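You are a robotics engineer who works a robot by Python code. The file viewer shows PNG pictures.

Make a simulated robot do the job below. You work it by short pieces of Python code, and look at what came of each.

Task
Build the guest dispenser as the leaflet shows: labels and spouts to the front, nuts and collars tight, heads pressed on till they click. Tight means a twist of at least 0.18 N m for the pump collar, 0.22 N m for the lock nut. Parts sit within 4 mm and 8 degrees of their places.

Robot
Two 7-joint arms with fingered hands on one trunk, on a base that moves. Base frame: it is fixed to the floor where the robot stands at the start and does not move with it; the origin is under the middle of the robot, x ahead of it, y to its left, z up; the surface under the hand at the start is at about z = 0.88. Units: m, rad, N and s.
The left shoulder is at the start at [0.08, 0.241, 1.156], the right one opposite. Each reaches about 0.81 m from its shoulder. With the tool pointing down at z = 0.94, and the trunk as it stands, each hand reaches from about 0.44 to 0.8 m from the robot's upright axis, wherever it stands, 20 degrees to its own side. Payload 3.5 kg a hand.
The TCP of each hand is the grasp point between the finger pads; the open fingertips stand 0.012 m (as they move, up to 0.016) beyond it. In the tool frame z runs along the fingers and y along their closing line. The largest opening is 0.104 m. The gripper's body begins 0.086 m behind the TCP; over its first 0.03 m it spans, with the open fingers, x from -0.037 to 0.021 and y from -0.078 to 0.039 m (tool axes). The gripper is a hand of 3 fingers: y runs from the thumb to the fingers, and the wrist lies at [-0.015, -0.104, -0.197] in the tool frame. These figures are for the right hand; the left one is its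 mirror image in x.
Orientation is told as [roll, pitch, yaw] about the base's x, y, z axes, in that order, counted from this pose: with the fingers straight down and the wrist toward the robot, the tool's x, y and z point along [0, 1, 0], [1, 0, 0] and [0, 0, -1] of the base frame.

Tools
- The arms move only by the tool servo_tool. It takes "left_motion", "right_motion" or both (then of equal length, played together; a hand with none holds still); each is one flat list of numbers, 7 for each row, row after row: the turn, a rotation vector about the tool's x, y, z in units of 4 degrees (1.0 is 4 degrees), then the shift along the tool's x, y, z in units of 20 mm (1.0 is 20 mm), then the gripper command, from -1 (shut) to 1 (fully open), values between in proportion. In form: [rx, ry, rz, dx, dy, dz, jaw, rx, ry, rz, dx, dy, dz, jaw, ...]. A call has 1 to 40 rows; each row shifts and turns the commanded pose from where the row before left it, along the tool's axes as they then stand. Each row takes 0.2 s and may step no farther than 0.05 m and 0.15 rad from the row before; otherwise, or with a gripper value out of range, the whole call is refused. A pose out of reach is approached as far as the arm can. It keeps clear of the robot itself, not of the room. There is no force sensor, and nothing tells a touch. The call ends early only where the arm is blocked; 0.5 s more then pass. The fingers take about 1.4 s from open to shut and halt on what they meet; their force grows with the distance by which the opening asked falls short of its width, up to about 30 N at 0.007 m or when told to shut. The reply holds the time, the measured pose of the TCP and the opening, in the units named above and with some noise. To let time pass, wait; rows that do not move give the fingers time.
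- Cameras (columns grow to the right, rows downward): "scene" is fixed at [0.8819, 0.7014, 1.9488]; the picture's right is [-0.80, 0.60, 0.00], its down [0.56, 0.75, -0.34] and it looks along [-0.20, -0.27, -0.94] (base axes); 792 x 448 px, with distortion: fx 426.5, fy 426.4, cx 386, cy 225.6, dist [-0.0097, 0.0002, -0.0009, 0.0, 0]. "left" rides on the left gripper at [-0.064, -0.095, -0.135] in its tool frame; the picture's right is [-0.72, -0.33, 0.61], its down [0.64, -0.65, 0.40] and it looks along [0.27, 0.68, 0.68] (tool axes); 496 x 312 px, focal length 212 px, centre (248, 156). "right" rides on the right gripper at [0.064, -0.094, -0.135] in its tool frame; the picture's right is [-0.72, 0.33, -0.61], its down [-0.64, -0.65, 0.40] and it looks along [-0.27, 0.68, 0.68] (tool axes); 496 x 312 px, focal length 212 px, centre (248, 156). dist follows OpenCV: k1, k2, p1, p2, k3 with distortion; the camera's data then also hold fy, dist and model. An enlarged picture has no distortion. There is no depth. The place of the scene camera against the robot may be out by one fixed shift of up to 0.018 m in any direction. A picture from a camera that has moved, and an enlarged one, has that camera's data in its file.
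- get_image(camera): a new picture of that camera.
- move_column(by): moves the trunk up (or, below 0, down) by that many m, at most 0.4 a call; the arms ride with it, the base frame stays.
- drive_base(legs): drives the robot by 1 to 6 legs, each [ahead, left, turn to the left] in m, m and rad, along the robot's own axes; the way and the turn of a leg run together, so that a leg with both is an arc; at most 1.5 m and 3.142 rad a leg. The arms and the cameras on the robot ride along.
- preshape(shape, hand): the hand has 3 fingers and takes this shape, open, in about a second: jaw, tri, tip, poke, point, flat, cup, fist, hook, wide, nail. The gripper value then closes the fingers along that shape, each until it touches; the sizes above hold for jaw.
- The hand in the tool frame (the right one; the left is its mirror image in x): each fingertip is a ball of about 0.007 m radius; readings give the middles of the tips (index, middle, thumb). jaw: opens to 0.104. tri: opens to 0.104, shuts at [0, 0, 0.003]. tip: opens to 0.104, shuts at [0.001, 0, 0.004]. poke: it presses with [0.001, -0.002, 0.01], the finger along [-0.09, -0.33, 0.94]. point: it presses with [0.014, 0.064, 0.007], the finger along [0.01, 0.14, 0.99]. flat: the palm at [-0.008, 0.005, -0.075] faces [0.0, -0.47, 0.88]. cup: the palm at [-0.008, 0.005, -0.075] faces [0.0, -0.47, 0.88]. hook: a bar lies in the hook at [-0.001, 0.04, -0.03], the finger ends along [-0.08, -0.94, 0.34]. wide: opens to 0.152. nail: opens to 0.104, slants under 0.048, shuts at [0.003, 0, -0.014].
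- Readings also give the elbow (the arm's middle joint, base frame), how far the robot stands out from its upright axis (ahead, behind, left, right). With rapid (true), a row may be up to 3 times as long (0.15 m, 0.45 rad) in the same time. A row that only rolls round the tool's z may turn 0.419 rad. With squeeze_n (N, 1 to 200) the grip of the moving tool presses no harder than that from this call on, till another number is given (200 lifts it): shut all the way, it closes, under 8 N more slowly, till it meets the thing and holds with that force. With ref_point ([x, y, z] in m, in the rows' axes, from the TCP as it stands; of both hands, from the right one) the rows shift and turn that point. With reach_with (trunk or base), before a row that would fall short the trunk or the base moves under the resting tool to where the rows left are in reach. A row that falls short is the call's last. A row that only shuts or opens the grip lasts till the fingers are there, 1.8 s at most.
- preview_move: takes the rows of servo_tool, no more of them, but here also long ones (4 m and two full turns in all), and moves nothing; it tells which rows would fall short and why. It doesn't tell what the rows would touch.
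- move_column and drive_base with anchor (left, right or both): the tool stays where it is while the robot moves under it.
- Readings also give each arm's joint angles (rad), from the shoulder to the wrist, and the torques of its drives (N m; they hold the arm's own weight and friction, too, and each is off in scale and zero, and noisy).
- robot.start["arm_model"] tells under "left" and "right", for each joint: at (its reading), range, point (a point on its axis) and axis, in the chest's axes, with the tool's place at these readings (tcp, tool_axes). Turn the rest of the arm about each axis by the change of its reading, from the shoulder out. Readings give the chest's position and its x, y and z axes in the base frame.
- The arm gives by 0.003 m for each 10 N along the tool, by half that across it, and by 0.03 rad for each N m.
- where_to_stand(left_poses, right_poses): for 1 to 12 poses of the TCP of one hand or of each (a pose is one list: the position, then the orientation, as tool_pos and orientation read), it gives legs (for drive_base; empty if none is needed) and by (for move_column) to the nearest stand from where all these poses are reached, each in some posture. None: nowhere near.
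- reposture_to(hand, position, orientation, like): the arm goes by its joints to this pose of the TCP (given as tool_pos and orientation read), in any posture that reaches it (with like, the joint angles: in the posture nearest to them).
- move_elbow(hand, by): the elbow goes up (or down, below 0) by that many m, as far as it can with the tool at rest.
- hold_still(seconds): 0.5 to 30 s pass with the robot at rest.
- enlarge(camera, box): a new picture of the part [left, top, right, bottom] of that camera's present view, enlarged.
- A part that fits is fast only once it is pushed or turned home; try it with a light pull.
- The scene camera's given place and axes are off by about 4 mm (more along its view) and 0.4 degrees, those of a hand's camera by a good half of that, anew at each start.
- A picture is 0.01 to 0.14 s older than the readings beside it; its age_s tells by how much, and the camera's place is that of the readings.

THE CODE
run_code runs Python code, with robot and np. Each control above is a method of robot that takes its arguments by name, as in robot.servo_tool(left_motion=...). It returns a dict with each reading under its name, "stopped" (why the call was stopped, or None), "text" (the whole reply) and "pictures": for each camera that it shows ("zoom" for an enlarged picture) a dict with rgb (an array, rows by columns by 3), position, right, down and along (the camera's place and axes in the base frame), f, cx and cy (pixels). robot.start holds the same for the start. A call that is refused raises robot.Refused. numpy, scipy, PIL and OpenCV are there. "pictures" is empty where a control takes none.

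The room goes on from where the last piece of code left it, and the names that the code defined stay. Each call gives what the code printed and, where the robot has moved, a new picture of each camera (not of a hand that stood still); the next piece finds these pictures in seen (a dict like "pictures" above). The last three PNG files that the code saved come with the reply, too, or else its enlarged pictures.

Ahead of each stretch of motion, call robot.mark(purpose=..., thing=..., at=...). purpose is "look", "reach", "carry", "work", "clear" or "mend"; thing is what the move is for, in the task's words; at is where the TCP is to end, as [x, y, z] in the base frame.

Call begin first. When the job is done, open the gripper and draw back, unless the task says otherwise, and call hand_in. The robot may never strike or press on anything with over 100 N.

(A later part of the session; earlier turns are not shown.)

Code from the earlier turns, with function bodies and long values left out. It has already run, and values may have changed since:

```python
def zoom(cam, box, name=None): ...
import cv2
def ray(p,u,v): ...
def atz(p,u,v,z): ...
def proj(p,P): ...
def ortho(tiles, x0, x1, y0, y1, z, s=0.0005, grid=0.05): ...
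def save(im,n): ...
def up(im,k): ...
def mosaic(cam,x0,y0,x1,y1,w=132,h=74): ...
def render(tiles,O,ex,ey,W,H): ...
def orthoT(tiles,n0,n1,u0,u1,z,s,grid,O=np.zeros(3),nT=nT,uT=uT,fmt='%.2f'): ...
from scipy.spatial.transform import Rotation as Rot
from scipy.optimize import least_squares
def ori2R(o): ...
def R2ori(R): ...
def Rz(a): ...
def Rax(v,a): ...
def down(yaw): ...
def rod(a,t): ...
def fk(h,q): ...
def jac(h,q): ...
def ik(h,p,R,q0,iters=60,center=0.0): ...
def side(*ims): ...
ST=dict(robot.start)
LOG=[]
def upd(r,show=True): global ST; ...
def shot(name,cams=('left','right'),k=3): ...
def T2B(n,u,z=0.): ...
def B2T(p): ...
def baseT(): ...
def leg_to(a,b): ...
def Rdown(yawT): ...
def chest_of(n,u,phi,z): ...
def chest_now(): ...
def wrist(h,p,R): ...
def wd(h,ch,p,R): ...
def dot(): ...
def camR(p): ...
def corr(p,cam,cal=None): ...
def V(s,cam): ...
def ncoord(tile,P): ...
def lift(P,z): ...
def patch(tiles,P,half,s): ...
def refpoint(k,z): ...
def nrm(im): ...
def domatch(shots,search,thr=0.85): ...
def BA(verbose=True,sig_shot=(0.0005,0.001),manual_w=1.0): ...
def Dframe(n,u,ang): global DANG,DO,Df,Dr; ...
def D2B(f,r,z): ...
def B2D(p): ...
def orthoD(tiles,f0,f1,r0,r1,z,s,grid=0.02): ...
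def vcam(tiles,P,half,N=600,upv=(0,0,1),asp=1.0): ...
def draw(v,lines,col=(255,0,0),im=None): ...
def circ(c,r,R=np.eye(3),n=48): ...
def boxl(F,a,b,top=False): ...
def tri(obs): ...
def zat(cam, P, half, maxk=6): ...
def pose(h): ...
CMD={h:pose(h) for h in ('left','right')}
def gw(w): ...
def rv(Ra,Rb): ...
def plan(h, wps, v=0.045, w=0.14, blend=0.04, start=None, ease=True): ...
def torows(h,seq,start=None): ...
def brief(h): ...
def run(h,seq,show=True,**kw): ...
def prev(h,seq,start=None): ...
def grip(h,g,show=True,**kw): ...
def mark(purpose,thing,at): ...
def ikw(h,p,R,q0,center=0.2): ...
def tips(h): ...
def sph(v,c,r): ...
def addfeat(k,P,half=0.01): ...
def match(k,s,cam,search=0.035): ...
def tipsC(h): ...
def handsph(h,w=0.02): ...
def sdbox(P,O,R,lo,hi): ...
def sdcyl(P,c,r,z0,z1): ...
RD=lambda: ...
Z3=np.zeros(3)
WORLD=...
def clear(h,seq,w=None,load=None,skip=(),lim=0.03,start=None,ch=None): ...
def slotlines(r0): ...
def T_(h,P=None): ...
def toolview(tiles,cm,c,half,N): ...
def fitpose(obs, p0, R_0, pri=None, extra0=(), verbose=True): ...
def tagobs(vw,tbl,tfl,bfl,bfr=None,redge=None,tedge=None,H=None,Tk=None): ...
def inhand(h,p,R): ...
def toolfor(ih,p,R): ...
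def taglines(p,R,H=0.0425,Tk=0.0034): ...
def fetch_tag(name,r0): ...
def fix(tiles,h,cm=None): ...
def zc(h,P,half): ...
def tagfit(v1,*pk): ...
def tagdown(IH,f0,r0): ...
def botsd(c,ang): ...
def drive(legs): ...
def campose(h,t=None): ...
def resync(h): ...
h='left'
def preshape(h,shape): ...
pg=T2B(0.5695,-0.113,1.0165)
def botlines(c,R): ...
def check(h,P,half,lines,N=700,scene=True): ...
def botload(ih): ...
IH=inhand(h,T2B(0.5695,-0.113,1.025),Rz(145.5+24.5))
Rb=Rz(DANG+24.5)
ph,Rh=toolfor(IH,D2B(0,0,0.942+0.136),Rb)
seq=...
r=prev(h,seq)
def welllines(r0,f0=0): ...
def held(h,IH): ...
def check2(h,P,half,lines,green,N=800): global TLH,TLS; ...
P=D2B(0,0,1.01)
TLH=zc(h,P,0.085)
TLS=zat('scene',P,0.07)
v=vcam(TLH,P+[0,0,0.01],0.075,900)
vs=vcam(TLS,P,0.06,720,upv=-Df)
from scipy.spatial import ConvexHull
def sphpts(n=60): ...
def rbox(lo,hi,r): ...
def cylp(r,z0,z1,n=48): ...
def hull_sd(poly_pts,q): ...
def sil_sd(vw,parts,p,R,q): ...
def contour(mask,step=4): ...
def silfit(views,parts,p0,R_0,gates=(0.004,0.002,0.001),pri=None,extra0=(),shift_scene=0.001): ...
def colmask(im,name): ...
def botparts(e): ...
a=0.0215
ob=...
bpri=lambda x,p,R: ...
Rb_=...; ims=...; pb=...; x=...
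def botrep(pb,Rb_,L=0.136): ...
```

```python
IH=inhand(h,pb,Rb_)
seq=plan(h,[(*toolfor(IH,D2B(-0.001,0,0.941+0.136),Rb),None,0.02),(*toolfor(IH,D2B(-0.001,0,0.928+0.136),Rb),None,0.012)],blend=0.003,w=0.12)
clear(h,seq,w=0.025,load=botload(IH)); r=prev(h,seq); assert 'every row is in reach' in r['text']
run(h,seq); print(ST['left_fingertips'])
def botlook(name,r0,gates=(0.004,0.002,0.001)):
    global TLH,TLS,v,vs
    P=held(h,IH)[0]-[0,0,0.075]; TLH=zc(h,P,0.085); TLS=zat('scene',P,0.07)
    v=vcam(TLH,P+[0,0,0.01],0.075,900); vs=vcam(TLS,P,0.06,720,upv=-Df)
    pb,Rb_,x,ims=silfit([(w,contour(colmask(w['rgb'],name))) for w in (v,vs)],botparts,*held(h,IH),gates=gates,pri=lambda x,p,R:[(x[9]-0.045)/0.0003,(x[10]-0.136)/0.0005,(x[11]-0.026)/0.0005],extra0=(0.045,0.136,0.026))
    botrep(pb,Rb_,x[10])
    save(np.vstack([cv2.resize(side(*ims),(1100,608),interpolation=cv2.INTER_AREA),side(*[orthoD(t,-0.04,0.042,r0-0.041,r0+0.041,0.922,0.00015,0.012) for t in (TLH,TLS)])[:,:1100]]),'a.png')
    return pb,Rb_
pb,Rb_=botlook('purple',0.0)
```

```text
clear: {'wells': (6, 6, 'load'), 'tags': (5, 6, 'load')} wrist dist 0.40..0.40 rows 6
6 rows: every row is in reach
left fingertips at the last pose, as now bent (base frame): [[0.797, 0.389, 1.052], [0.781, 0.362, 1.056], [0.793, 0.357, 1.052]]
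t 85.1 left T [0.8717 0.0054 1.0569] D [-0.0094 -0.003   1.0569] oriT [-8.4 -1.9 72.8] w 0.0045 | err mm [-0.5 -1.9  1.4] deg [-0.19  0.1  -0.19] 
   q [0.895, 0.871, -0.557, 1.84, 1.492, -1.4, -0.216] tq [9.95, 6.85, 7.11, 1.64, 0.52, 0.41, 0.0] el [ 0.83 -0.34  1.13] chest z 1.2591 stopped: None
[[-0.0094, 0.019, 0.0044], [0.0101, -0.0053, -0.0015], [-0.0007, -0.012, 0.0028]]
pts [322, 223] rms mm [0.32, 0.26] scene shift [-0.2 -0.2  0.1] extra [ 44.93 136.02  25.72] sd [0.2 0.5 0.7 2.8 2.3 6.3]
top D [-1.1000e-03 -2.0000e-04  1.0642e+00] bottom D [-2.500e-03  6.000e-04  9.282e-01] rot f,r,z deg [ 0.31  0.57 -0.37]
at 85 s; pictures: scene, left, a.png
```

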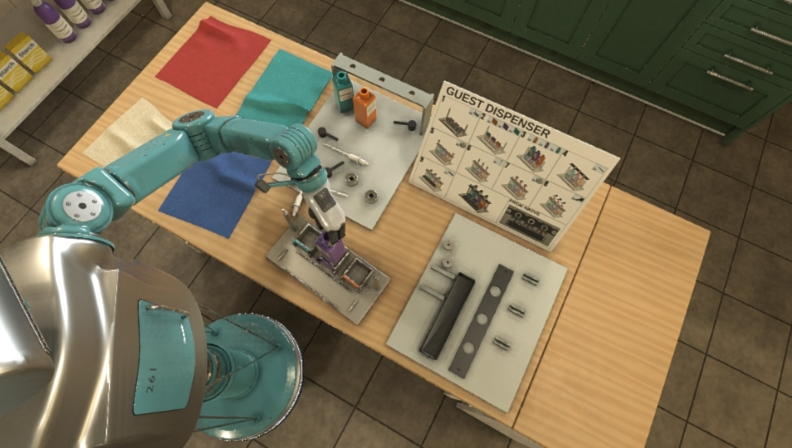

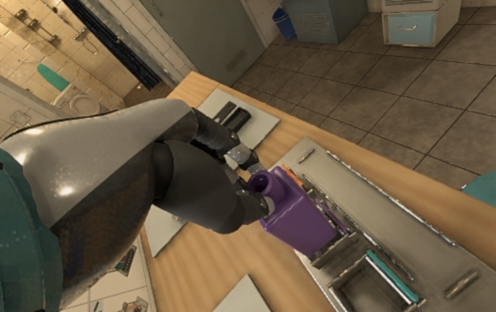

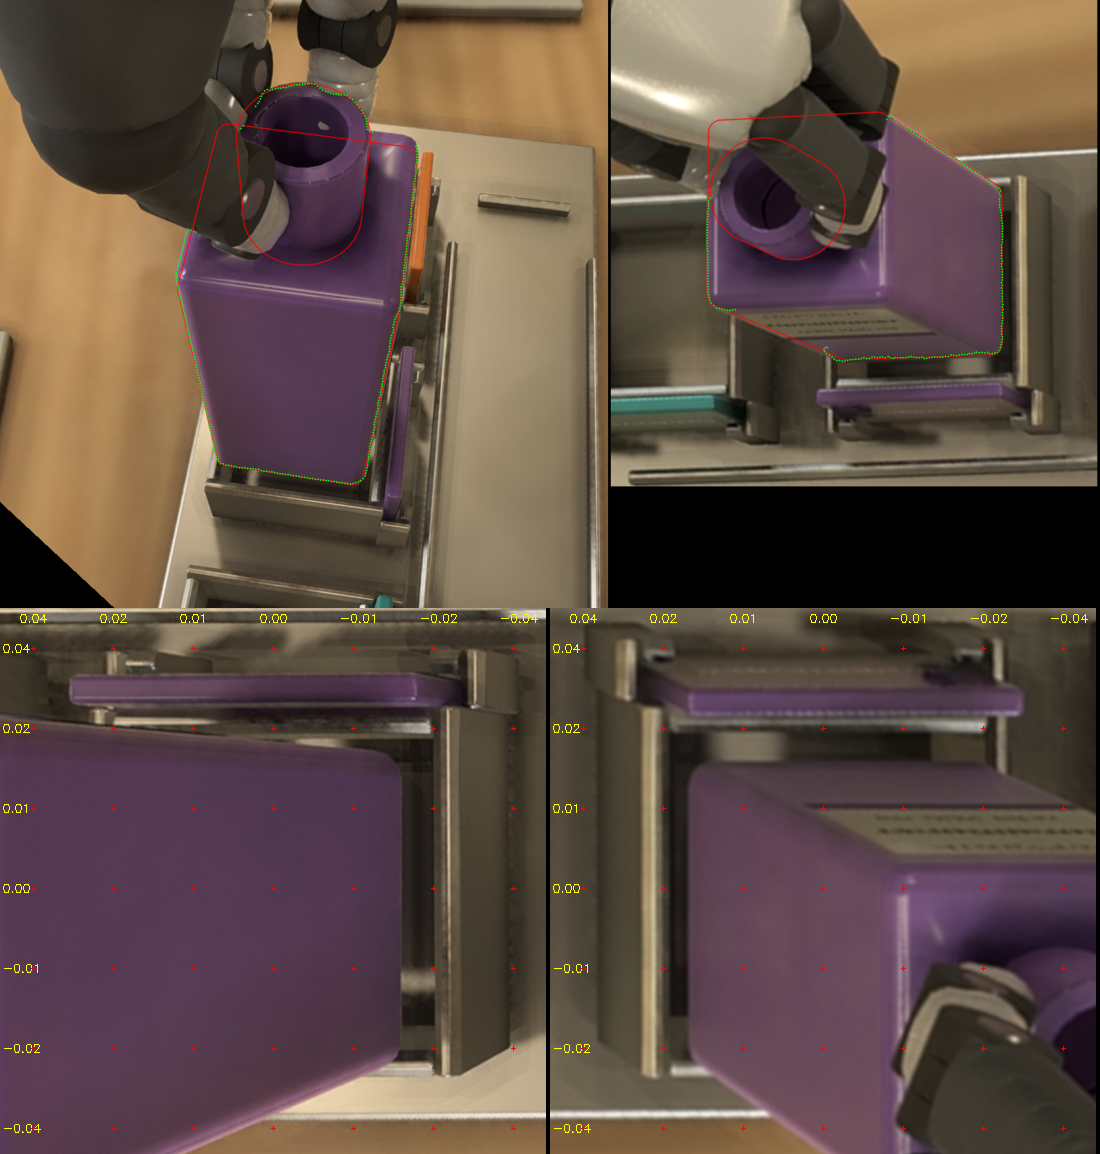

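```python
IH=inhand(h,pb,Rb_)
def botdown(f0,r0):
    seq=plan(h,[(*toolfor(IH,D2B(f0,r0,0.9255+0.136),Rb),None,0.004),(*toolfor(IH,D2B(f0,r0,0.917+0.136),Rb),None,0.006),(*toolfor(IH,D2B(f0,r0,0.892+0.136),Rb),None,0.010)],blend=0.001)
    r=prev(h,seq); assert 'every row is in reach' in r['text']
    run(h,seq); print(ST['left_fingertips'])
    P=held(h,IH)[0]-[0,0,0.075]
    return check2(h,P,0.075,botlines(*held(h,IH)),welllines(r0,f0),N=600)
v,vs=botdown(-0.0005,-0.0007)
```

```text
5 rows: every row is in reach
left fingertips at the last pose, as now bent (base frame): [[0.798, 0.389, 1.016], [0.782, 0.361, 1.019], [0.794, 0.357, 1.016]]
t 86.6 left T [0.8683 0.0158 1.0386] D [-0.0141  0.0069  1.0386] oriT [-8.6 -4.1 74. ] w 0.0042 | err mm [-4.5  9.3 19.4] deg [2.06 0.81 0.58] 
   q [0.843, 0.866, -0.55, 1.813, 1.477, -1.332, -0.251] tq [-4.41, 6.83, -10.17, -0.34, -0.7, -3.36, -0.54] el [ 0.83 -0.35  1.12] chest z 1.2582 stopped: None
[[-0.0089, 0.006, 0.0001], [0.0099, -0.0076, -0.0029], [-0.0011, 0.0078, -0.0056]]
reported minus commanded cam D [-4.2  3.5 15.1]
at 87 s; pictures: scene, left, a.png
```

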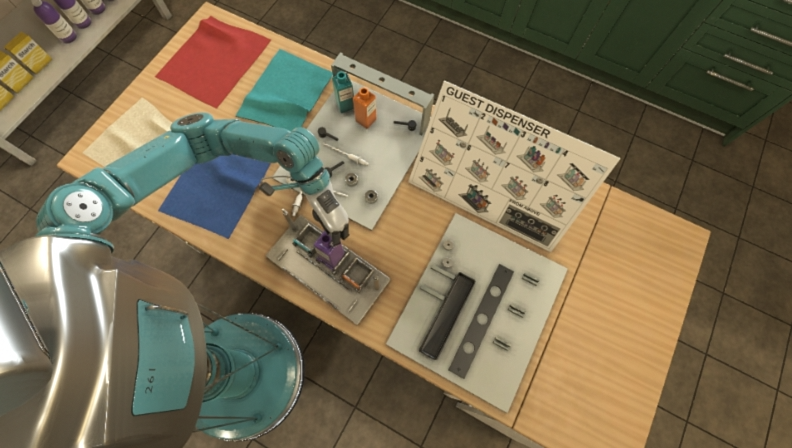

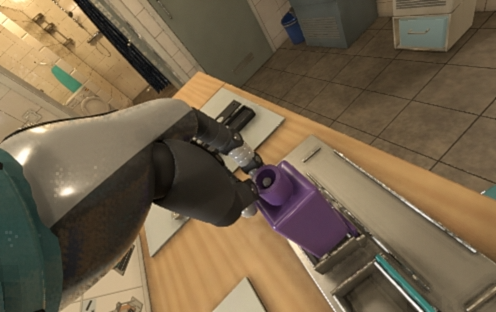

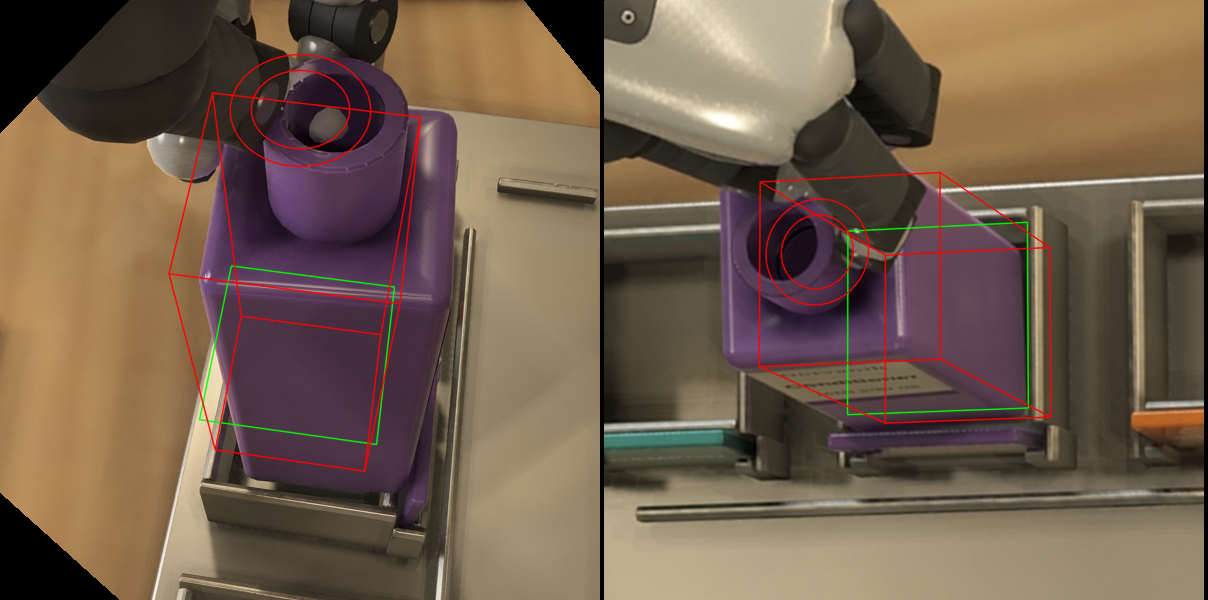

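```python
print(ST['text'][:0]); pm,Rm=campose(h); print(B2D(pm).round(4))
P=D2B(0,0,1.0); TLH=zat(h,P,0.09); TLS=zat('scene',P,0.07)
v=vcam(TLH,P+[0,0,0.015],0.075,900); vs=vcam(TLS,P,0.06,720,upv=-Df)
pb,Rb_,x,ims=silfit([(w,contour(colmask(w['rgb'],'purple'))) for w in (v,vs)],botparts,D2B(0.003,0,1.058),Rb,gates=(0.004,0.002,0.001),pri=lambda x,p,R:[(x[9]-0.045)/0.0003,(x[10]-0.136)/0.0005,(x[11]-0.026)/0.0005],extra0=(0.045,0.136,0.026),shift_scene=0.002)
botrep(pb,Rb_)
save(side(*ims),'a.png')
save(side(*[orthoD(t,-0.04,0.045,-0.041,0.041,0.922,0.00012,0.012) for t in (TLH,TLS)]),'b.png')
```

```text
[-0.0137  0.0067  1.0382]
pts [341, 276] rms mm [0.39, 0.45] scene shift [ 0.8 -0.9 -0.1] extra [ 45.22 135.73  25.53] sd [0.3 0.7 0.8 3.3 2.9 6.4]
top D [ 1.0000e-03 -9.0000e-04  1.0571e+00] bottom D [0.0054 0.0017 0.9212] rot f,r,z deg [ 1.06 -1.89  2.5 ]
at 87 s; pictures: a.png, b.png
```

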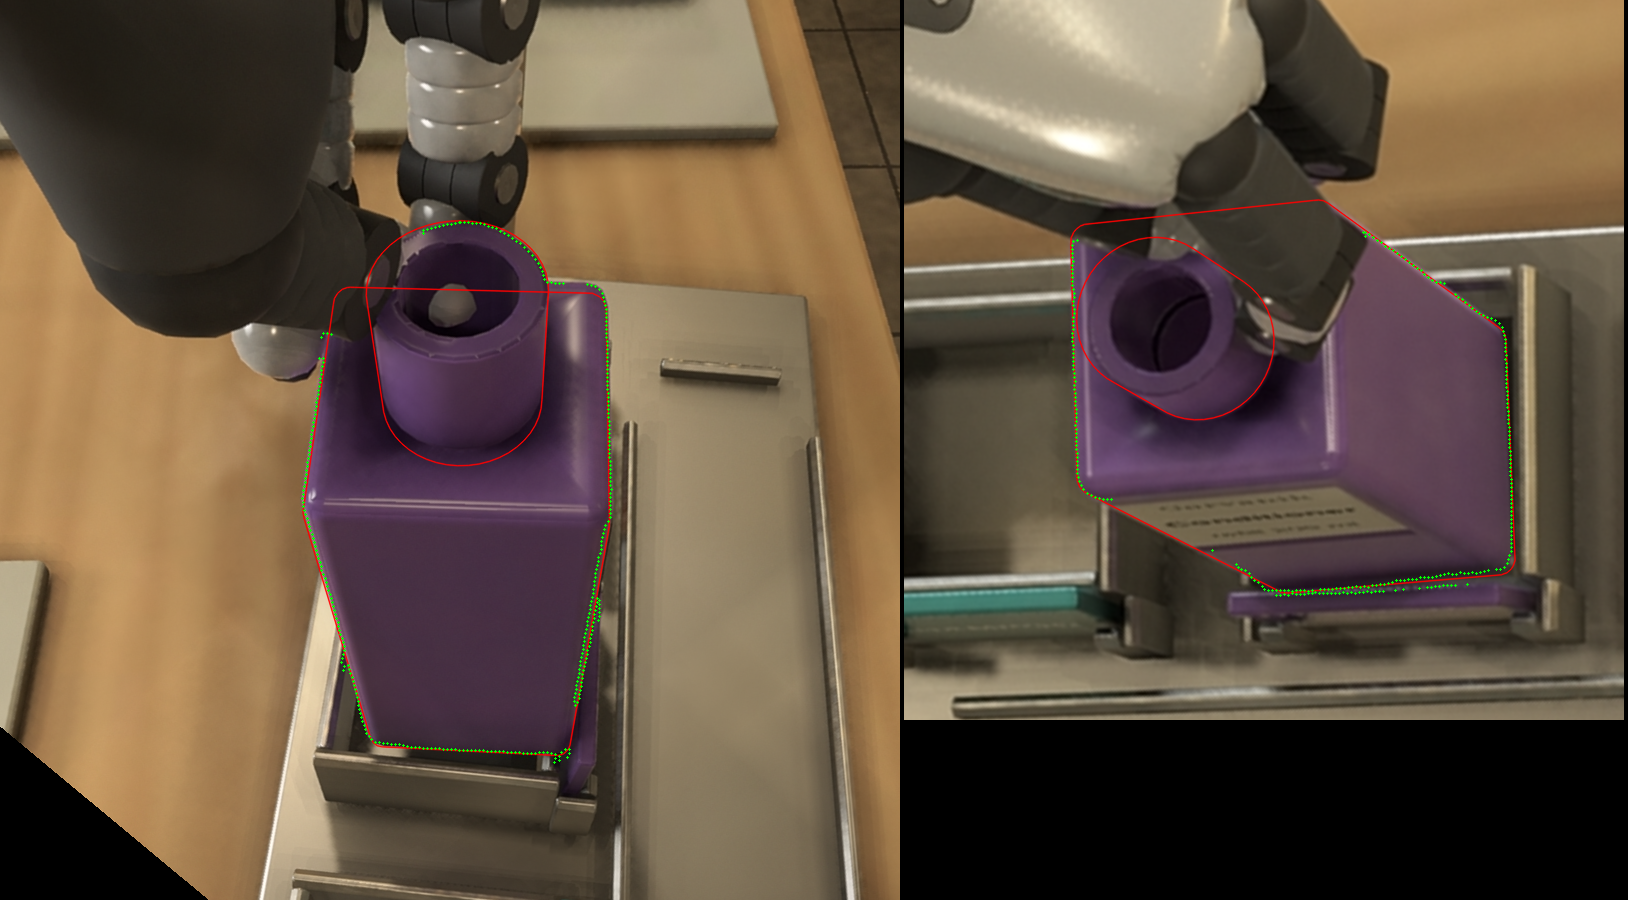

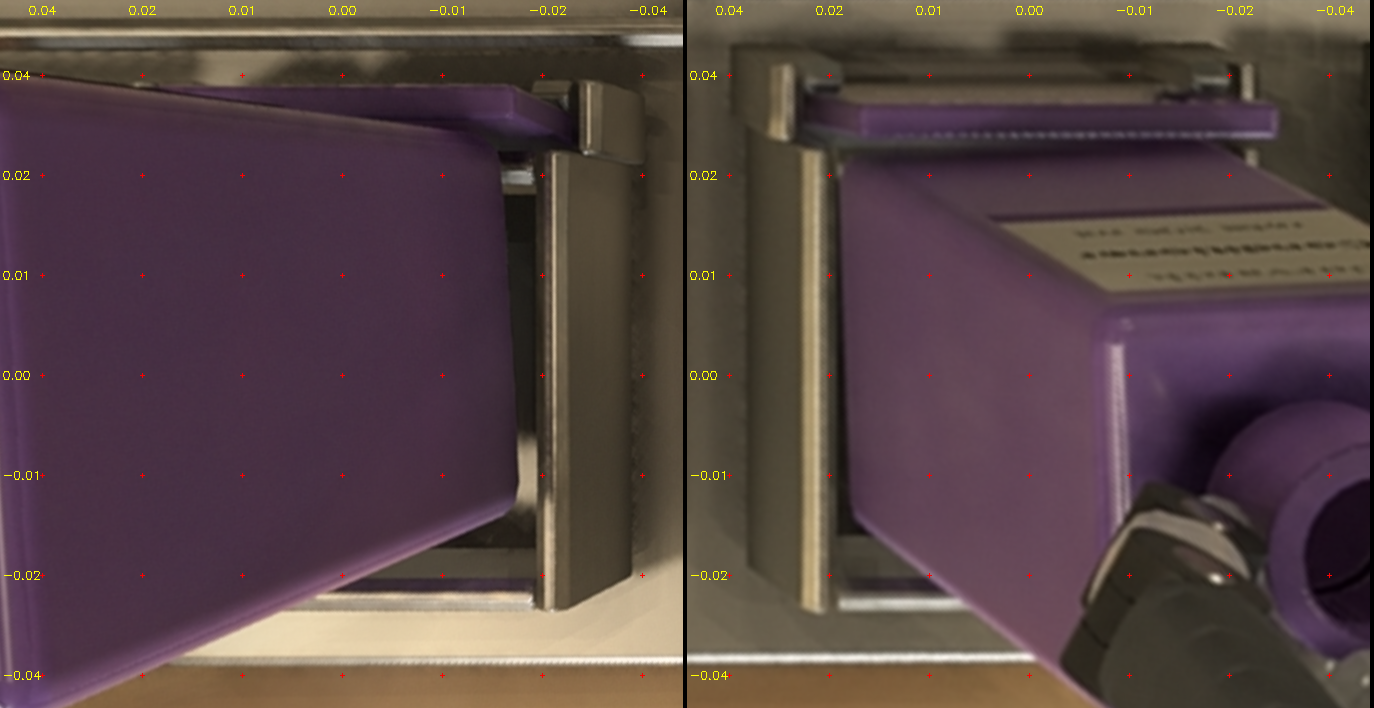

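```python
seenw=set()
for L in LOG:
    for hh in ('left','right'):
        key=(hh,L[hh+'_shape'],round(L[hh+'_grip_width'],3))
        if key not in seenw and L[hh+'_grip_width']<0.1: seenw.add(key); print(L['time_s'],key,L[hh+'_fingertips'])
print([ (L['time_s'],L['left_joint torques']) for L in LOG[-3:]])
```

```text
30.1 ('right', 'jaw', 0.026) [[0.0058, 0.0153, 0.0016], [-0.0108, 0.0178, 0.0031], [0.0006, -0.0138, 0.0023]]
31.7 ('right', 'jaw', 0.002) [[0.0063, 0.0052, 0.0038], [-0.0116, 0.0059, 0.0038], [0.0, -0.0091, 0.0022]]
35.7 ('right', 'jaw', 0.001) [[0.0063, 0.0052, 0.0038], [-0.0108, 0.0048, 0.0038], [0.0004, -0.0091, 0.0019]]
38.8 ('right', 'jaw', 0.028) [[0.0061, 0.0211, 0.004], [-0.0094, 0.0202, 0.0039], [-0.0007, -0.0218, 0.003]]
44.8 ('right', 'jaw', 0.0) [[0.0056, 0.0043, 0.0031], [-0.0113, 0.0034, 0.0037], [0.0, -0.0104, 0.003]]
68.0 ('right', 'jaw', 0.051) [[0.0058, 0.0327, 0.0035], [-0.0117, 0.0332, 0.0037], [0.0003, -0.0331, 0.0034]]
76.2 ('left', 'tri', 0.046) [[-0.0078, 0.0301, 0.0039], [0.0093, 0.0311, 0.0031], [-0.0001, -0.0312, 0.0026]]
78.0 ('left', 'tri', 0.016) [[-0.0074, 0.016, 0.0041], [0.0091, 0.0093, 0.0038], [0.0001, -0.0157, 0.0034]]
83.4 ('left', 'tri', 0.004) [[-0.0094, 0.019, 0.0044], [0.0101, -0.0053, -0.0015], [-0.0007, -0.012, 0.0028]]
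[(83.4, [10.72, 5.52, 7.13, 1.08, 0.56, 0.35, 0.03]), (85.1, [9.95, 6.85, 7.11, 1.64, 0.52, 0.41, 0.0]), (86.6, [-4.41, 6.83, -10.17, -0.34, -0.7, -3.36, -0.54])]
at 87 s; pictures: none, as the robot has not moved
```

```python
p1,R1=pose(h); pm=(pm+p1)/2; Rm=Rot.from_matrix([Rm,R1]).mean().as_matrix()
pc,Rc=CMD[h]
def mix(a,b,s): return a[0]+(b[0]-a[0])*s, a[1]@Rot.from_rotvec(rv(a[1],b[1])*s).as_matrix()
pe=pm-0.003*Df+0.002*Dr+[0,0,0.002]
seq=[(*mix((pc,Rc),(pm,Rm),0.3),-1),(*mix((pc,Rc),(pm,Rm),0.55),gw(0.006)),(*mix((pc,Rc),(pm,Rm),0.8),gw(0.012)),(*mix((pm,Rm),(pe,Rm),0.3),gw(0.012)),(pe,Rm,gw(0.012))]
mark('mend','purple bottle',pe)
run(h,seq,squeeze_n=12); print(ST['left_fingertips']); print([B2D(t).round(4) for t in tips(h)])
def botlook2(name,p0,R_0,r0=0.0,gates=(0.005,0.002,0.001)):
    global TLH,TLS,v,vs
    P=p0-[0,0,0.06]; TLH=zc(h,P,0.09); TLS=zat('scene',P,0.07)
    v=vcam(TLH,P+[0,0,0.012],0.078,900); vs=vcam(TLS,P,0.06,720,upv=-Df)
    pb,Rb_,x,ims=silfit([(w,contour(colmask(w['rgb'],name))) for w in (v,vs)],botparts,p0,R_0,gates=gates,pri=lambda x,p,R:[(x[9]-0.045)/0.0003,(x[10]-0.136)/0.0005,(x[11]-0.026)/0.0005],extra0=(0.045,0.136,0.026),shift_scene=0.0015)
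    botrep(pb,Rb_,x[10]); save(cv2.resize(side(*ims),(1100,608),interpolation=cv2.INTER_AREA),'a.png'); return pb,Rb_
pb,Rb_=botlook2('purple',pb,Rb_)
```

```text
t 88.2 left T [0.8634 0.0186 1.0433] D [-0.0194  0.009   1.0433] oriT [-8.5 -3.8 73.9] w 0.0126 | err mm [-2.5  0.6  2.9] deg [-0.23  0.18 -0.05] 
   q [0.874, 0.85, -0.555, 1.789, 1.475, -1.354, -0.257] tq [7.1, 3.61, 2.33, 1.39, 0.88, -0.18, 0.14] el [ 0.83 -0.34  1.13] chest z 1.2585 stopped: None
[[-0.0083, 0.0128, 0.0042], [0.0089, 0.0132, 0.0039], [0.0032, -0.031, 0.0053]]
[array([-0.0087,  0.0205,  1.0412]), array([-0.0255,  0.0236,  1.039 ]), array([-0.0263, -0.0208,  1.0355])]
pts [111, 182] rms mm [0.36, 0.51] scene shift [ 1.3  1.3 -0.6] extra [ 45.04 136.    26.01] sd [ 0.5  1.3  1.6 10.4  4.3 14. ]
top D [-0.0015 -0.0041  1.0585] bottom D [ 0.0051 -0.0026  0.9226] rot f,r,z deg [ 0.6  -2.79  0.27]
at 88 s; pictures: scene, left, a.png
```

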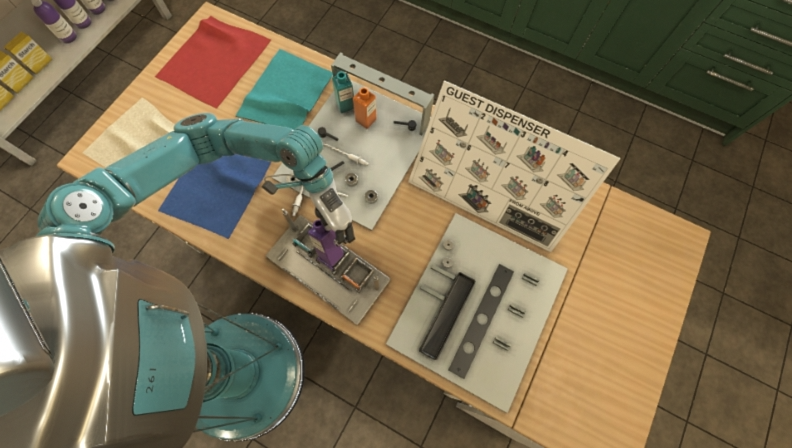

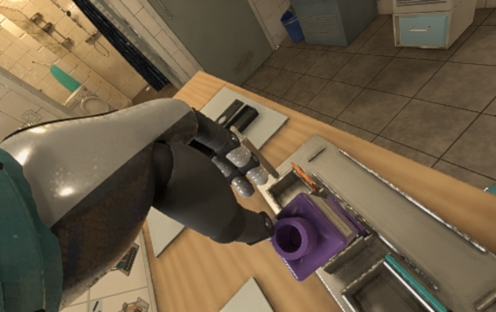

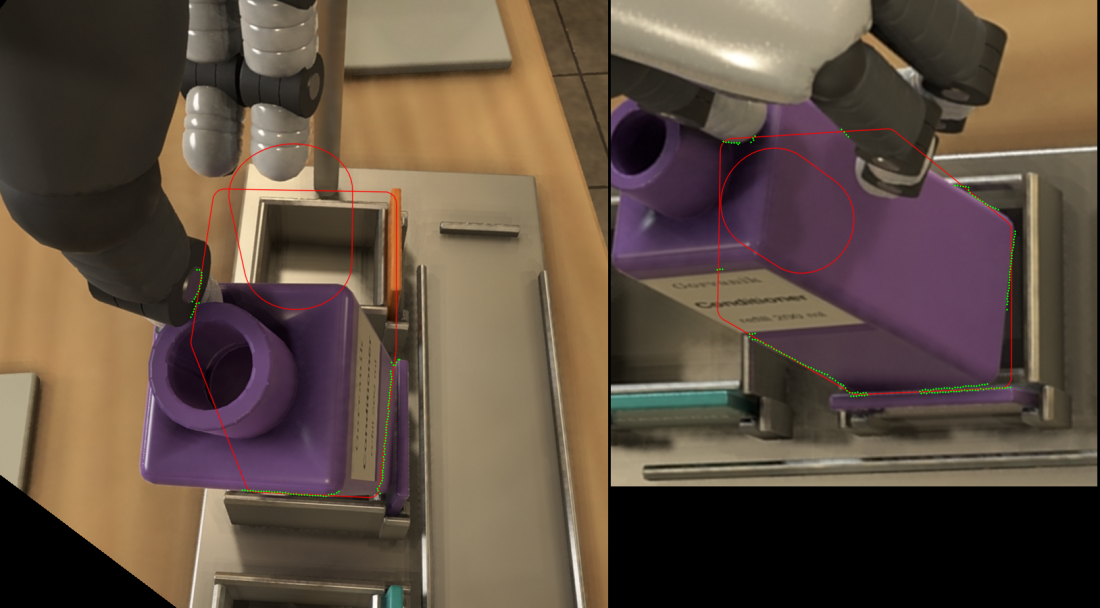

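```python
P=D2B(-0.005,-0.015,0.99); TLH=zc(h,P,0.09); TLS=zat('scene',P,0.07)
v=vcam(TLH,P+[0,0,0.015],0.07,800); vs=vcam(TLS,P,0.07,800,upv=-Df)
save(side(v['rgb'],vs['rgb']),'a.png')
tr=zat('right',P,0.12); save(vcam(tr,P,0.12,600)['rgb'],'b.png')
```

```text
at 88 s; pictures: a.png, b.png
```

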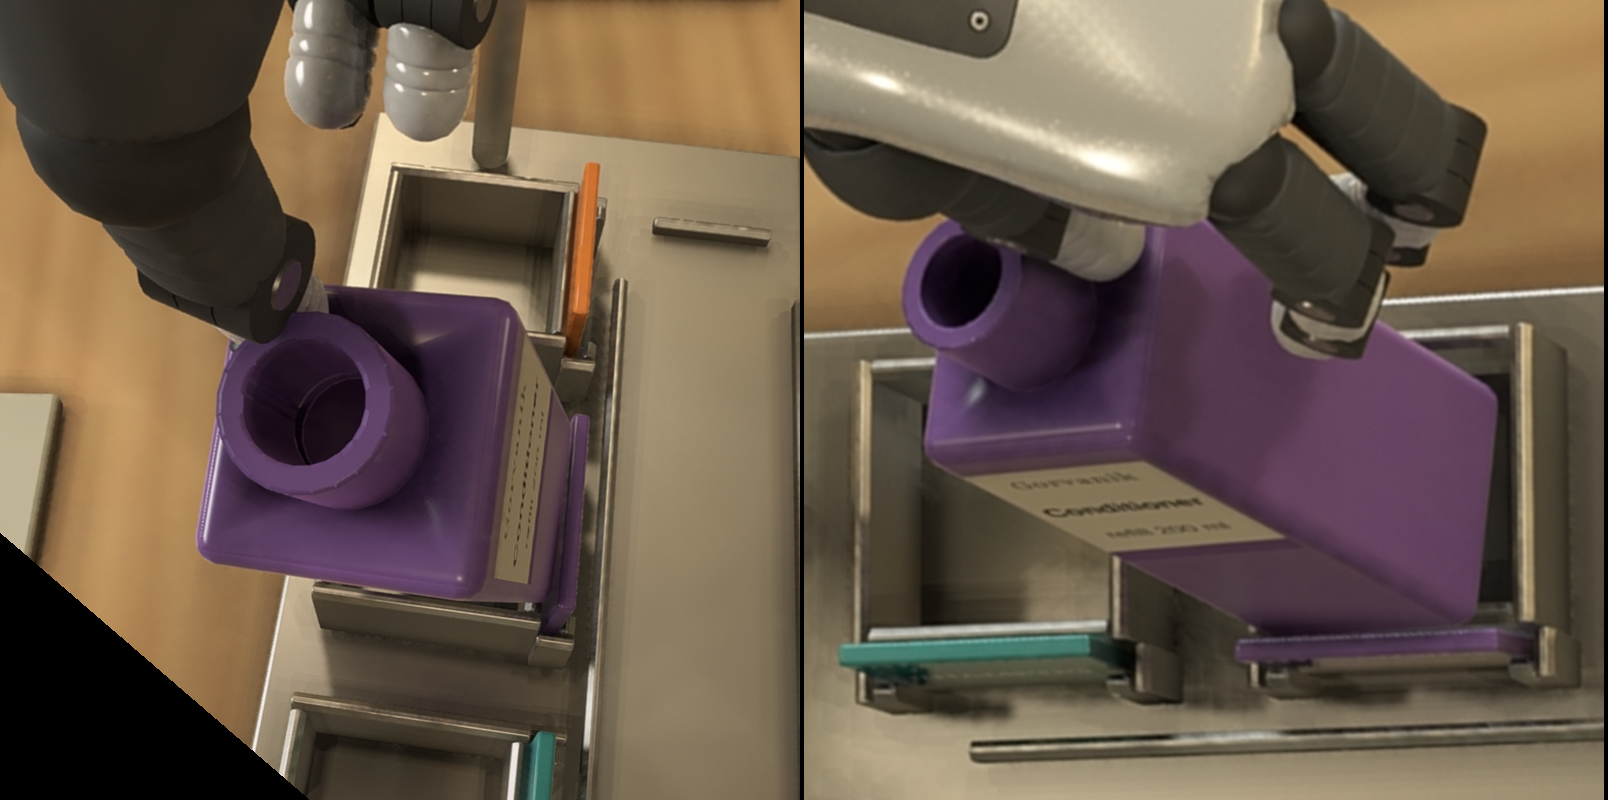

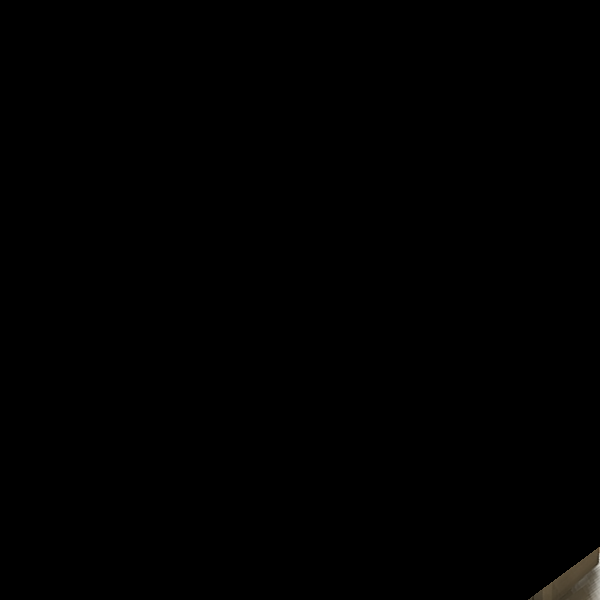

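```python
a=0.0215
ob=[(v,(a,a,-0.0275),(513,300)),(v,(a,-a,-0.0275),(478,598)),(v,(-a,-a,-0.0275),(198,557)),(v,(0,0,0),(305,402)),
    (vs,(a,-a,-0.0275),(122,452)),(vs,(a,a,-0.0275),(330,443)),(vs,(a,a,-0.135),(672,618)),(vs,(-a,a,-0.135),(694,395)),(vs,(0,0,0),(158,285))]
pb,Rb_,_=fitpose(ob,pb,Rb_,verbose=False); botrep(pb,Rb_)
pb,Rb_,x,ims=silfit([(w,contour(colmask(w['rgb'],'purple'))) for w in (v,vs)],botparts,pb,Rb_,gates=(0.002,0.001),pri=lambda x,p,R:[(x[9]-0.045)/0.0003,(x[10]-0.136)/0.0005,(x[11]-0.026)/0.0005],extra0=(0.045,0.136,0.026),shift_scene=0.002)
botrep(pb,Rb_)
for sx in (1,-1):
    for sy in (1,-1): print('corner',sx,sy,'bottom',B2D(pb+x[6:9]+Rb_@[sx*0.0225,sy*0.0225,-0.136]).round(4),'top',B2D(pb+x[6:9]+Rb_@[sx*0.0225,sy*0.0225,-0.026]).round(4))
print('tips in bottle frame',[(Rb_.T@(t-pb)).round(4) for t in tipsC(h)])
save(side(*[orthoD(t,-0.04,0.045,-0.041,0.041,0.922,0.00015,0.012) for t in (TLH,TLS)]),'b.png')
```

```text
top D [-0.0144 -0.0401  1.0525] bottom D [7.400e-03 8.000e-04 9.247e-01] rot f,r,z deg [17.69 -9.16 -1.28]
pts [239, 213] rms mm [0.29, 0.53] scene shift [-0.8 -0.8  0.9] extra [ 45.31 136.02  25.52] sd [0.4 0.4 1.  6.1 4.3 6.7]
top D [-0.0139 -0.0397  1.0513] bottom D [0.0078 0.0015 0.9235] rot f,r,z deg [17.88 -8.99 -2.15]
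corner 1 1 bottom [0.0293 0.021  0.9347] top [ 0.0117 -0.0123  1.0381]
corner 1 -1 bottom [ 0.0287 -0.0218  0.9208] top [ 0.0111 -0.0551  1.0242]
corner -1 1 bottom [-0.0152  0.0237  0.9281] top [-0.0327 -0.0096  1.0314]
corner -1 -1 bottom [-0.0157 -0.0191  0.9142] top [-0.0333 -0.0524  1.0175]
tips in bottle frame [array([ 0.002 ,  0.0532, -0.0315]), array([-0.0151,  0.0552, -0.0319]), array([-0.0136,  0.0118, -0.0217])]
at 88 s; pictures: b.png
```

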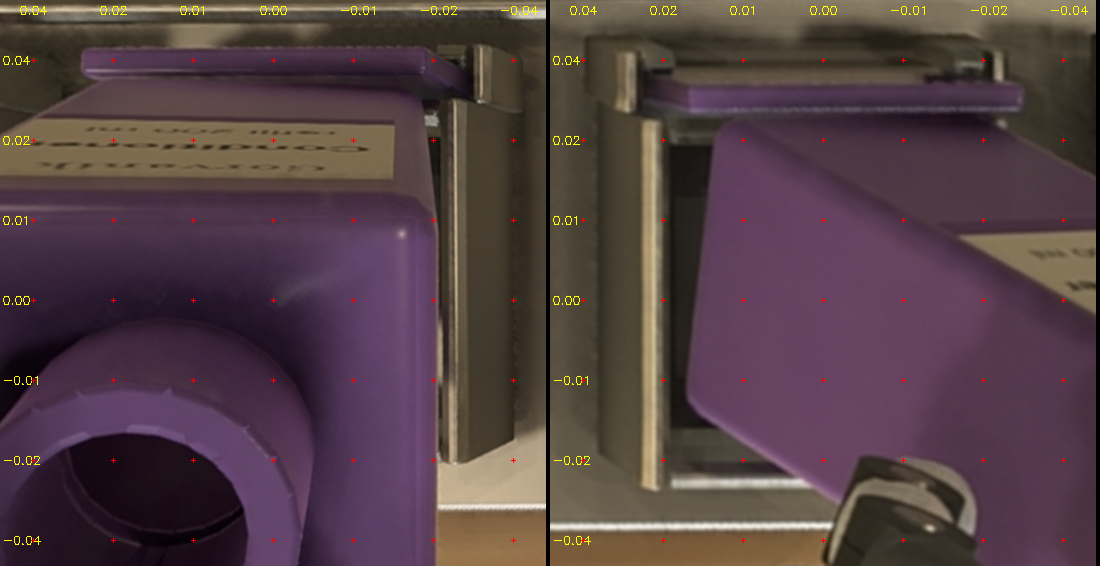

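```python
pb=pb+x[6:9]*0.7
resync('right'); resync('left')
pl,Rl=CMD['left']; Sl=handsph('left',0.03); Pl=pl+Sl[:,:3]@Rl.T
WORLD['lefthand']=lambda P:(np.linalg.norm(P[:,None]-Pl[None],axis=2)-Sl[:,3]).min(1)
WORLD['botpurple']=lambda P,pb=pb,Rb_=Rb_:np.minimum(sdbox(P,pb,Rb_,(-0.0225,-0.0225,-0.136),(0.0225,0.0225,-0.026)),sdbox(P,pb,Rb_,(-0.012,-0.012,-0.03),(0.012,0.012,0)))
h='right'
def sidegrip(pitch):
    zt=np.array([-np.cos(np.radians(pitch)),0,-np.sin(np.radians(pitch))]); yt=np.array([0,1,0.]); return np.array([np.cross(yt,zt),yt,zt]).T
for pitch in (30,):
    Rg=Rb_@sidegrip(pitch); pgr=pb+Rb_@[0.003,0.0005,-0.066]; pre=pgr-0.06*Rg[:,2]
    print('grasp D',B2D(pgr).round(3),'wrist',B2T(wrist(h,pgr,Rg)).round(3),B2T(wrist(h,pre,Rg)).round(3))
    R1=mix(CMD[h],(pre,Rg),0.35)[1]; R2=mix(CMD[h],(pre,Rg),0.8)[1]
    def bywrist(w,R): return T2B(*w)-(wrist(h,Z3,R))
    wps=[(bywrist((1.40,0.34,1.22),R1),R1,None),(bywrist((1.16,0.10,1.17),R2),R2,gw(0.078)),(pre,Rg,None,0.04)]
    seq=plan(h,wps,blend=0.08); clear(h,seq); r=prev(h,seq)
    seq2=plan(h,wps+[(pgr,None,None,0.02)],blend=0.03); clear(h,seq2); r=prev(h,seq2)
    print([B2T(s[0]).round(2) for s in seq[::3]])
```

```text
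tcp vs cam [-0.6  0.9 -0.4] [-0.05 -0.08 -0.06]
tcp vs cam [ 0.9  1.1 -1.4] [0.26 0.13 0.02]
grasp D [-0.001 -0.02   0.991] wrist [ 1.019 -0.168  1.065] [ 1.064 -0.186  1.101]
clear: {'botpurple': (26, 21, 'z0.00')} wrist dist 0.34..0.47 rows 22
22 rows: right hand would fall short: row 22 (row 22: the arm would meet the robot's body; short by 0.005 m and 0.0 rad; no clear posture reaches the last pose from here; it does with the base -0.071 m ahead and 0.071 to the left; it does with the tool turned by [-0.14, -0.105, 0.192] rad about the base axes; with reach_with the robot looks for a place from which the rows are in reach)
right fingertips at the last pose, as now bent (base frame): [[0.837, 0.382, 1.039], [0.846, 0.389, 1.026], [0.858, 0.324, 1.015]]
clear: {'lefthand': (11, 25, 'z-0.02'), 'botpurple': (13, 25, 'z-0.03')} wrist dist 0.34..0.52 rows 25
25 rows: right hand would fall short: row 23, 24, 25 (row 23: joint 2 at its end (1 is at the shoulder); short by 0.019 m and 0.0 rad; no clear posture reaches the last pose from here; it does with the base 0.0 m ahead and 0.1 to the left; it does with the tool turned by [-0.157, 0.087, 0.192] rad about the base axes; with reach_with the robot looks for a place from which the rows are in reach)
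right fingertips at the last pose, as now bent (base frame): [[0.789, 0.38, 1.003], [0.798, 0.387, 0.99], [0.81, 0.322, 0.979]]
[array([1.56, 0.35, 1.07]), array([1.43, 0.36, 1.07]), array([1.3 , 0.37, 1.07]), array([1.17, 0.33, 1.07]), array([1.06, 0.26, 1.07]), array([0.98, 0.16, 1.07]), array([0.95, 0.05, 1.04]), array([ 0.92, -0.03,  1.03])]
at 88 s; pictures: scene
```

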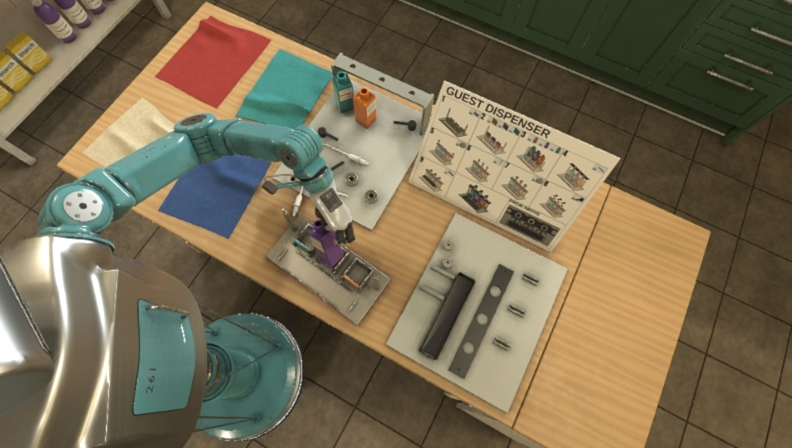

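```python
def sidegrip(pitch):
    zt=np.array([-np.cos(np.radians(pitch)),0,-np.sin(np.radians(pitch))]); yt=np.array([0,-1,0.]); return np.array([np.cross(yt,zt),yt,zt]).T
for pitch in (30,):
    Rg=Rb_@sidegrip(pitch); pgr=pb+Rb_@[0.004,-0.0005,-0.066]; pre=pgr-0.055*Rg[:,2]
    print('grasp D',B2D(pgr).round(3),'wrist',B2T(wrist(h,pgr,Rg)).round(3),B2T(wrist(h,pre,Rg)).round(3))
    R1=mix(CMD[h],(pre,Rg),0.3)[1]; R2=mix(CMD[h],(pre,Rg),0.75)[1]
    wps=[(bywrist((1.42,0.35,1.25),R1),R1,None),(bywrist((1.18,0.18,1.24),R2),R2,gw(0.078)),(pre,Rg,None,0.04)]
    seq=plan(h,wps,blend=0.08); clear(h,seq); r=prev(h,seq)
    seq2=plan(h,wps+[(pgr,None,None,0.02)],blend=0.03); clear(h,seq2); r=prev(h,seq2)
    print([B2T(s[0]).round(2) for s in seq[::3]])
    for dp,dR in ((Z3,np.eye(3)),):
        Rf=Rb@sidegrip(pitch); pf=D2B(0,0,1.028)+Rb@[0.004,0,-0.066]
        seq3=seq2+plan(h,[(pf+[0,0,0.04],Rf,gw(0.045)),(pf,None,None)],start=seq2[-1][:2]); print(len(seq3)); prev(h,seq3)
```

```text
grasp D [-0.    -0.021  0.99 ] wrist [1.029 0.022 1.151] [1.07  0.006 1.184]
clear: {'botpurple': (20, 20, 'z0.00')} wrist dist 0.37..0.45 rows 21
21 rows: every row is in reach
right fingertips at the last pose, as now bent (base frame): [[0.857, 0.325, 1.006], [0.847, 0.318, 1.02], [0.837, 0.383, 1.032]]
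clear: {'lefthand': (19, 23, 'z-0.01'), 'botpurple': (13, 23, 'z-0.02')} wrist dist 0.37..0.48 rows 23
23 rows: every row is in reach
right fingertips at the last pose, as now bent (base frame): [[0.813, 0.324, 0.974], [0.804, 0.317, 0.987], [0.793, 0.382, 0.999]]
[array([1.56, 0.35, 1.07]), array([1.44, 0.35, 1.07]), array([1.31, 0.33, 1.06]), array([1.19, 0.27, 1.07]), array([1.09, 0.19, 1.07]), array([1.  , 0.11, 1.06]), array([0.94, 0.01, 1.03])]
29
29 rows: every row is in reach
right fingertips at the last pose, as now bent (base frame): [[0.811, 0.341, 0.955], [0.803, 0.339, 0.971], [0.79, 0.404, 0.961]]
at 88 s; pictures: scene
```

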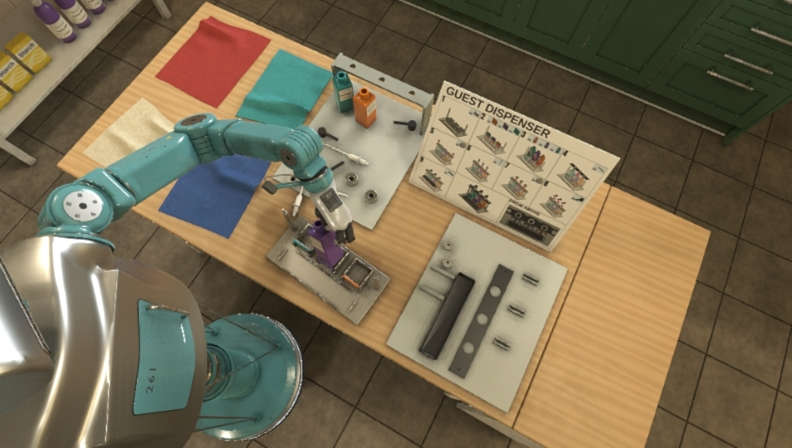

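```python
mark('mend','purple bottle',pgr)
run(h,seq); print(ST['right_fingertips']); brief('left'); print(ST['left_fingertips'])
def botlook3(name,p0,R_0,cams,gates=(0.004,0.002,0.001),fixed=('right',),half=0.085):
    global VW,TLZ
    P=p0-R_0[:,2]*0.065; VW={}; TLZ={}
    for c in cams:
        TLZ[c]=zat(c,P,half*1.1)
        if c in fixed: TLZ[c]=fix(TLZ[c],c)
        VW[c]=vcam(TLZ[c],P,half if c!='scene' else 0.07,800,upv=-Df if c=='scene' else (0,0,1))
    pb,Rb_,x,ims=silfit([(w,contour(colmask(w['rgb'],name))) for w in VW.values()],botparts,p0,R_0,gates=gates,pri=lambda x,p,R:[(x[9]-0.045)/0.0003,(x[10]-0.136)/0.0005,(x[11]-0.026)/0.0005],extra0=(0.045,0.136,0.026),shift_scene=0.0015)
    botrep(pb,Rb_,x[10]); im=side(*ims); save(cv2.resize(im,None,fx=0.7,fy=0.7,interpolation=cv2.INTER_AREA),'a.png'); return pb,Rb_
pb2,Rb2=botlook3('purple',pb,Rb_,('right','scene'))
print('in tool',(Rg.T@(pb2+Rb2@[0.004,-0.0005,-0.066]-pgr)*1000).round(1),np.degrees(rv(Rb_,Rb2)).round(1))
```

```text
t 93.0 right T [ 0.9175 -0.0322  1.0223] D [ 0.0409 -0.0342  1.0223] oriT [-50.9  17.9 -98.4] w 0.0777 | err mm [-1.8 -2.  -1. ] deg [ 0.01 -0.17 -0.1 ] 
   q [1.316, 0.016, -1.466, 1.679, 0.998, -0.888, -1.096] tq [12.17, -3.66, 5.0, 1.68, -0.09, 0.79, -0.06] el [1.3  0.16 1.16] chest z 1.2574 stopped: None
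[[0.0068, 0.0459, 0.0042], [-0.011, 0.0458, 0.0043], [0.0, -0.0472, 0.0029]]
t 93.0 left T [0.8637 0.0182 1.0458] D [-0.019   0.0086  1.0458] oriT [-8.5 -3.8 73.9] w 0.0112 | err mm [ 1.  -0.1  1.8] deg [ 0.08 -0.06 -0.03] 
   q [0.887, 0.86, -0.572, 1.789, 1.485, -1.342, -0.251] tq [6.59, 5.07, 3.36, 1.25, 0.61, -0.07, 0.0] el [ 0.83 -0.34  1.13] chest z 1.2574 stopped: None
[[-0.0083, 0.0128, 0.0042], [0.0089, 0.0132, 0.0039], [0.0005, -0.0139, 0.0031]]
pts [145, 167] rms mm [0.59, 0.49] scene shift [-1.  -0.2  0. ] extra [ 44.71 136.39  25.55] sd [ 0.9  0.6  0.6  5.2  6.3 10. ]
top D [-0.0113 -0.0311  1.0551] bottom D [0.0077 0.0011 0.9239] rot f,r,z deg [13.77 -8.01 -0.66]
in tool [ 1.1 -5.  -1.6] [-4.   1.2  1.6]
at 93 s; pictures: scene, right, a.png
```

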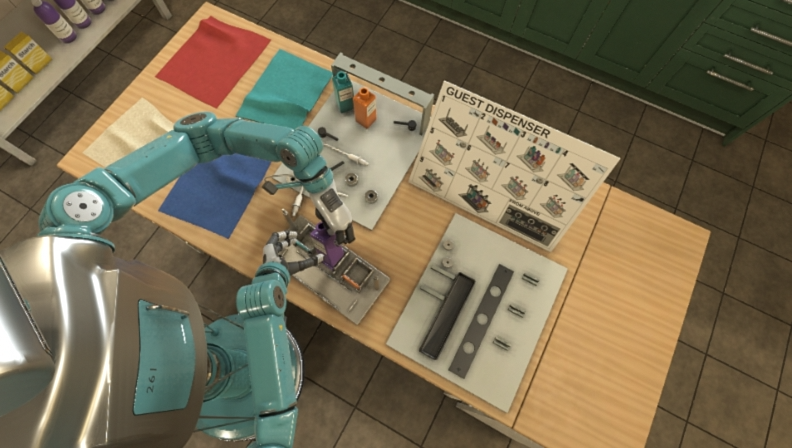

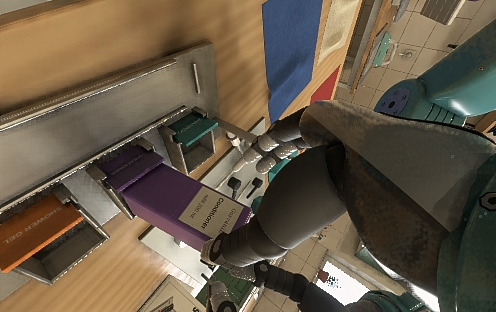

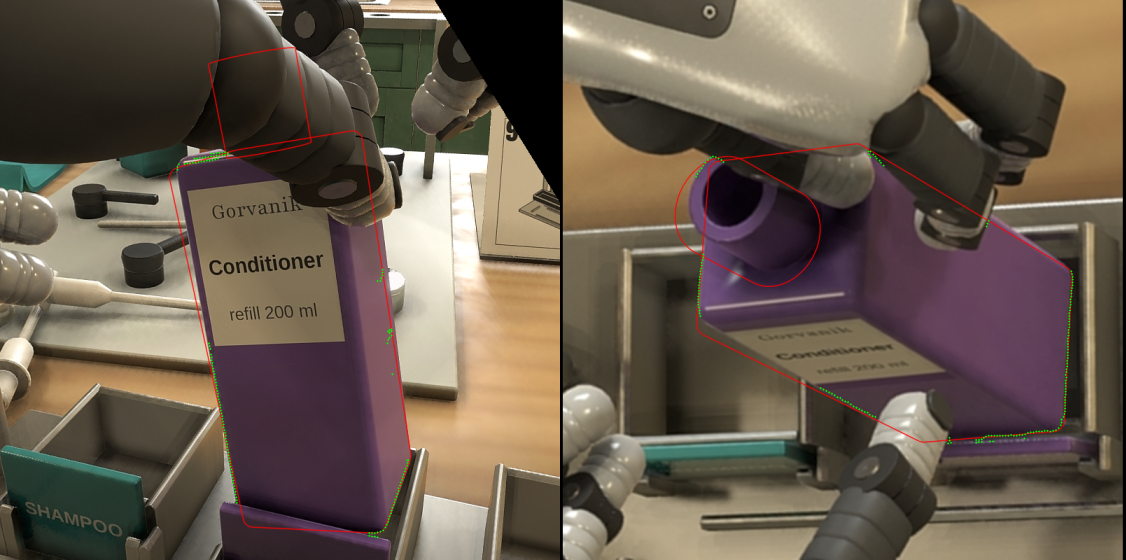

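```python
pb2,Rb2=botlook3('purple',pb2,Rb2,('right','scene'),gates=(0.006,0.004,0.002,0.001))
pb2,Rb2=botlook3('purple',pb2,Rb2,('right','scene'),gates=(0.003,0.001))
```

```text
pts [255, 194] rms mm [0.37, 0.43] scene shift [-1.9 -0.2 -0.2] extra [ 45.06 136.03  25.54] sd [0.7 0.5 0.7 3.4 4.4 8.3]
top D [-0.0129 -0.0279  1.0555] bottom D [8.700e-03 5.000e-04 9.242e-01] rot f,r,z deg [12.11 -9.17 -0.08]
pts [268, 212] rms mm [0.49, 0.6] scene shift [-1.9 -0.2 -0.2] extra [ 44.99 136.1   25.47] sd [0.8 0.6 0.7 3.6 4.3 8.4]
top D [-0.0131 -0.0279  1.0553] bottom D [8.80e-03 5.00e-04 9.24e-01] rot f,r,z deg [12.08 -9.32 -0.14]
at 93 s; pictures: a.png
```

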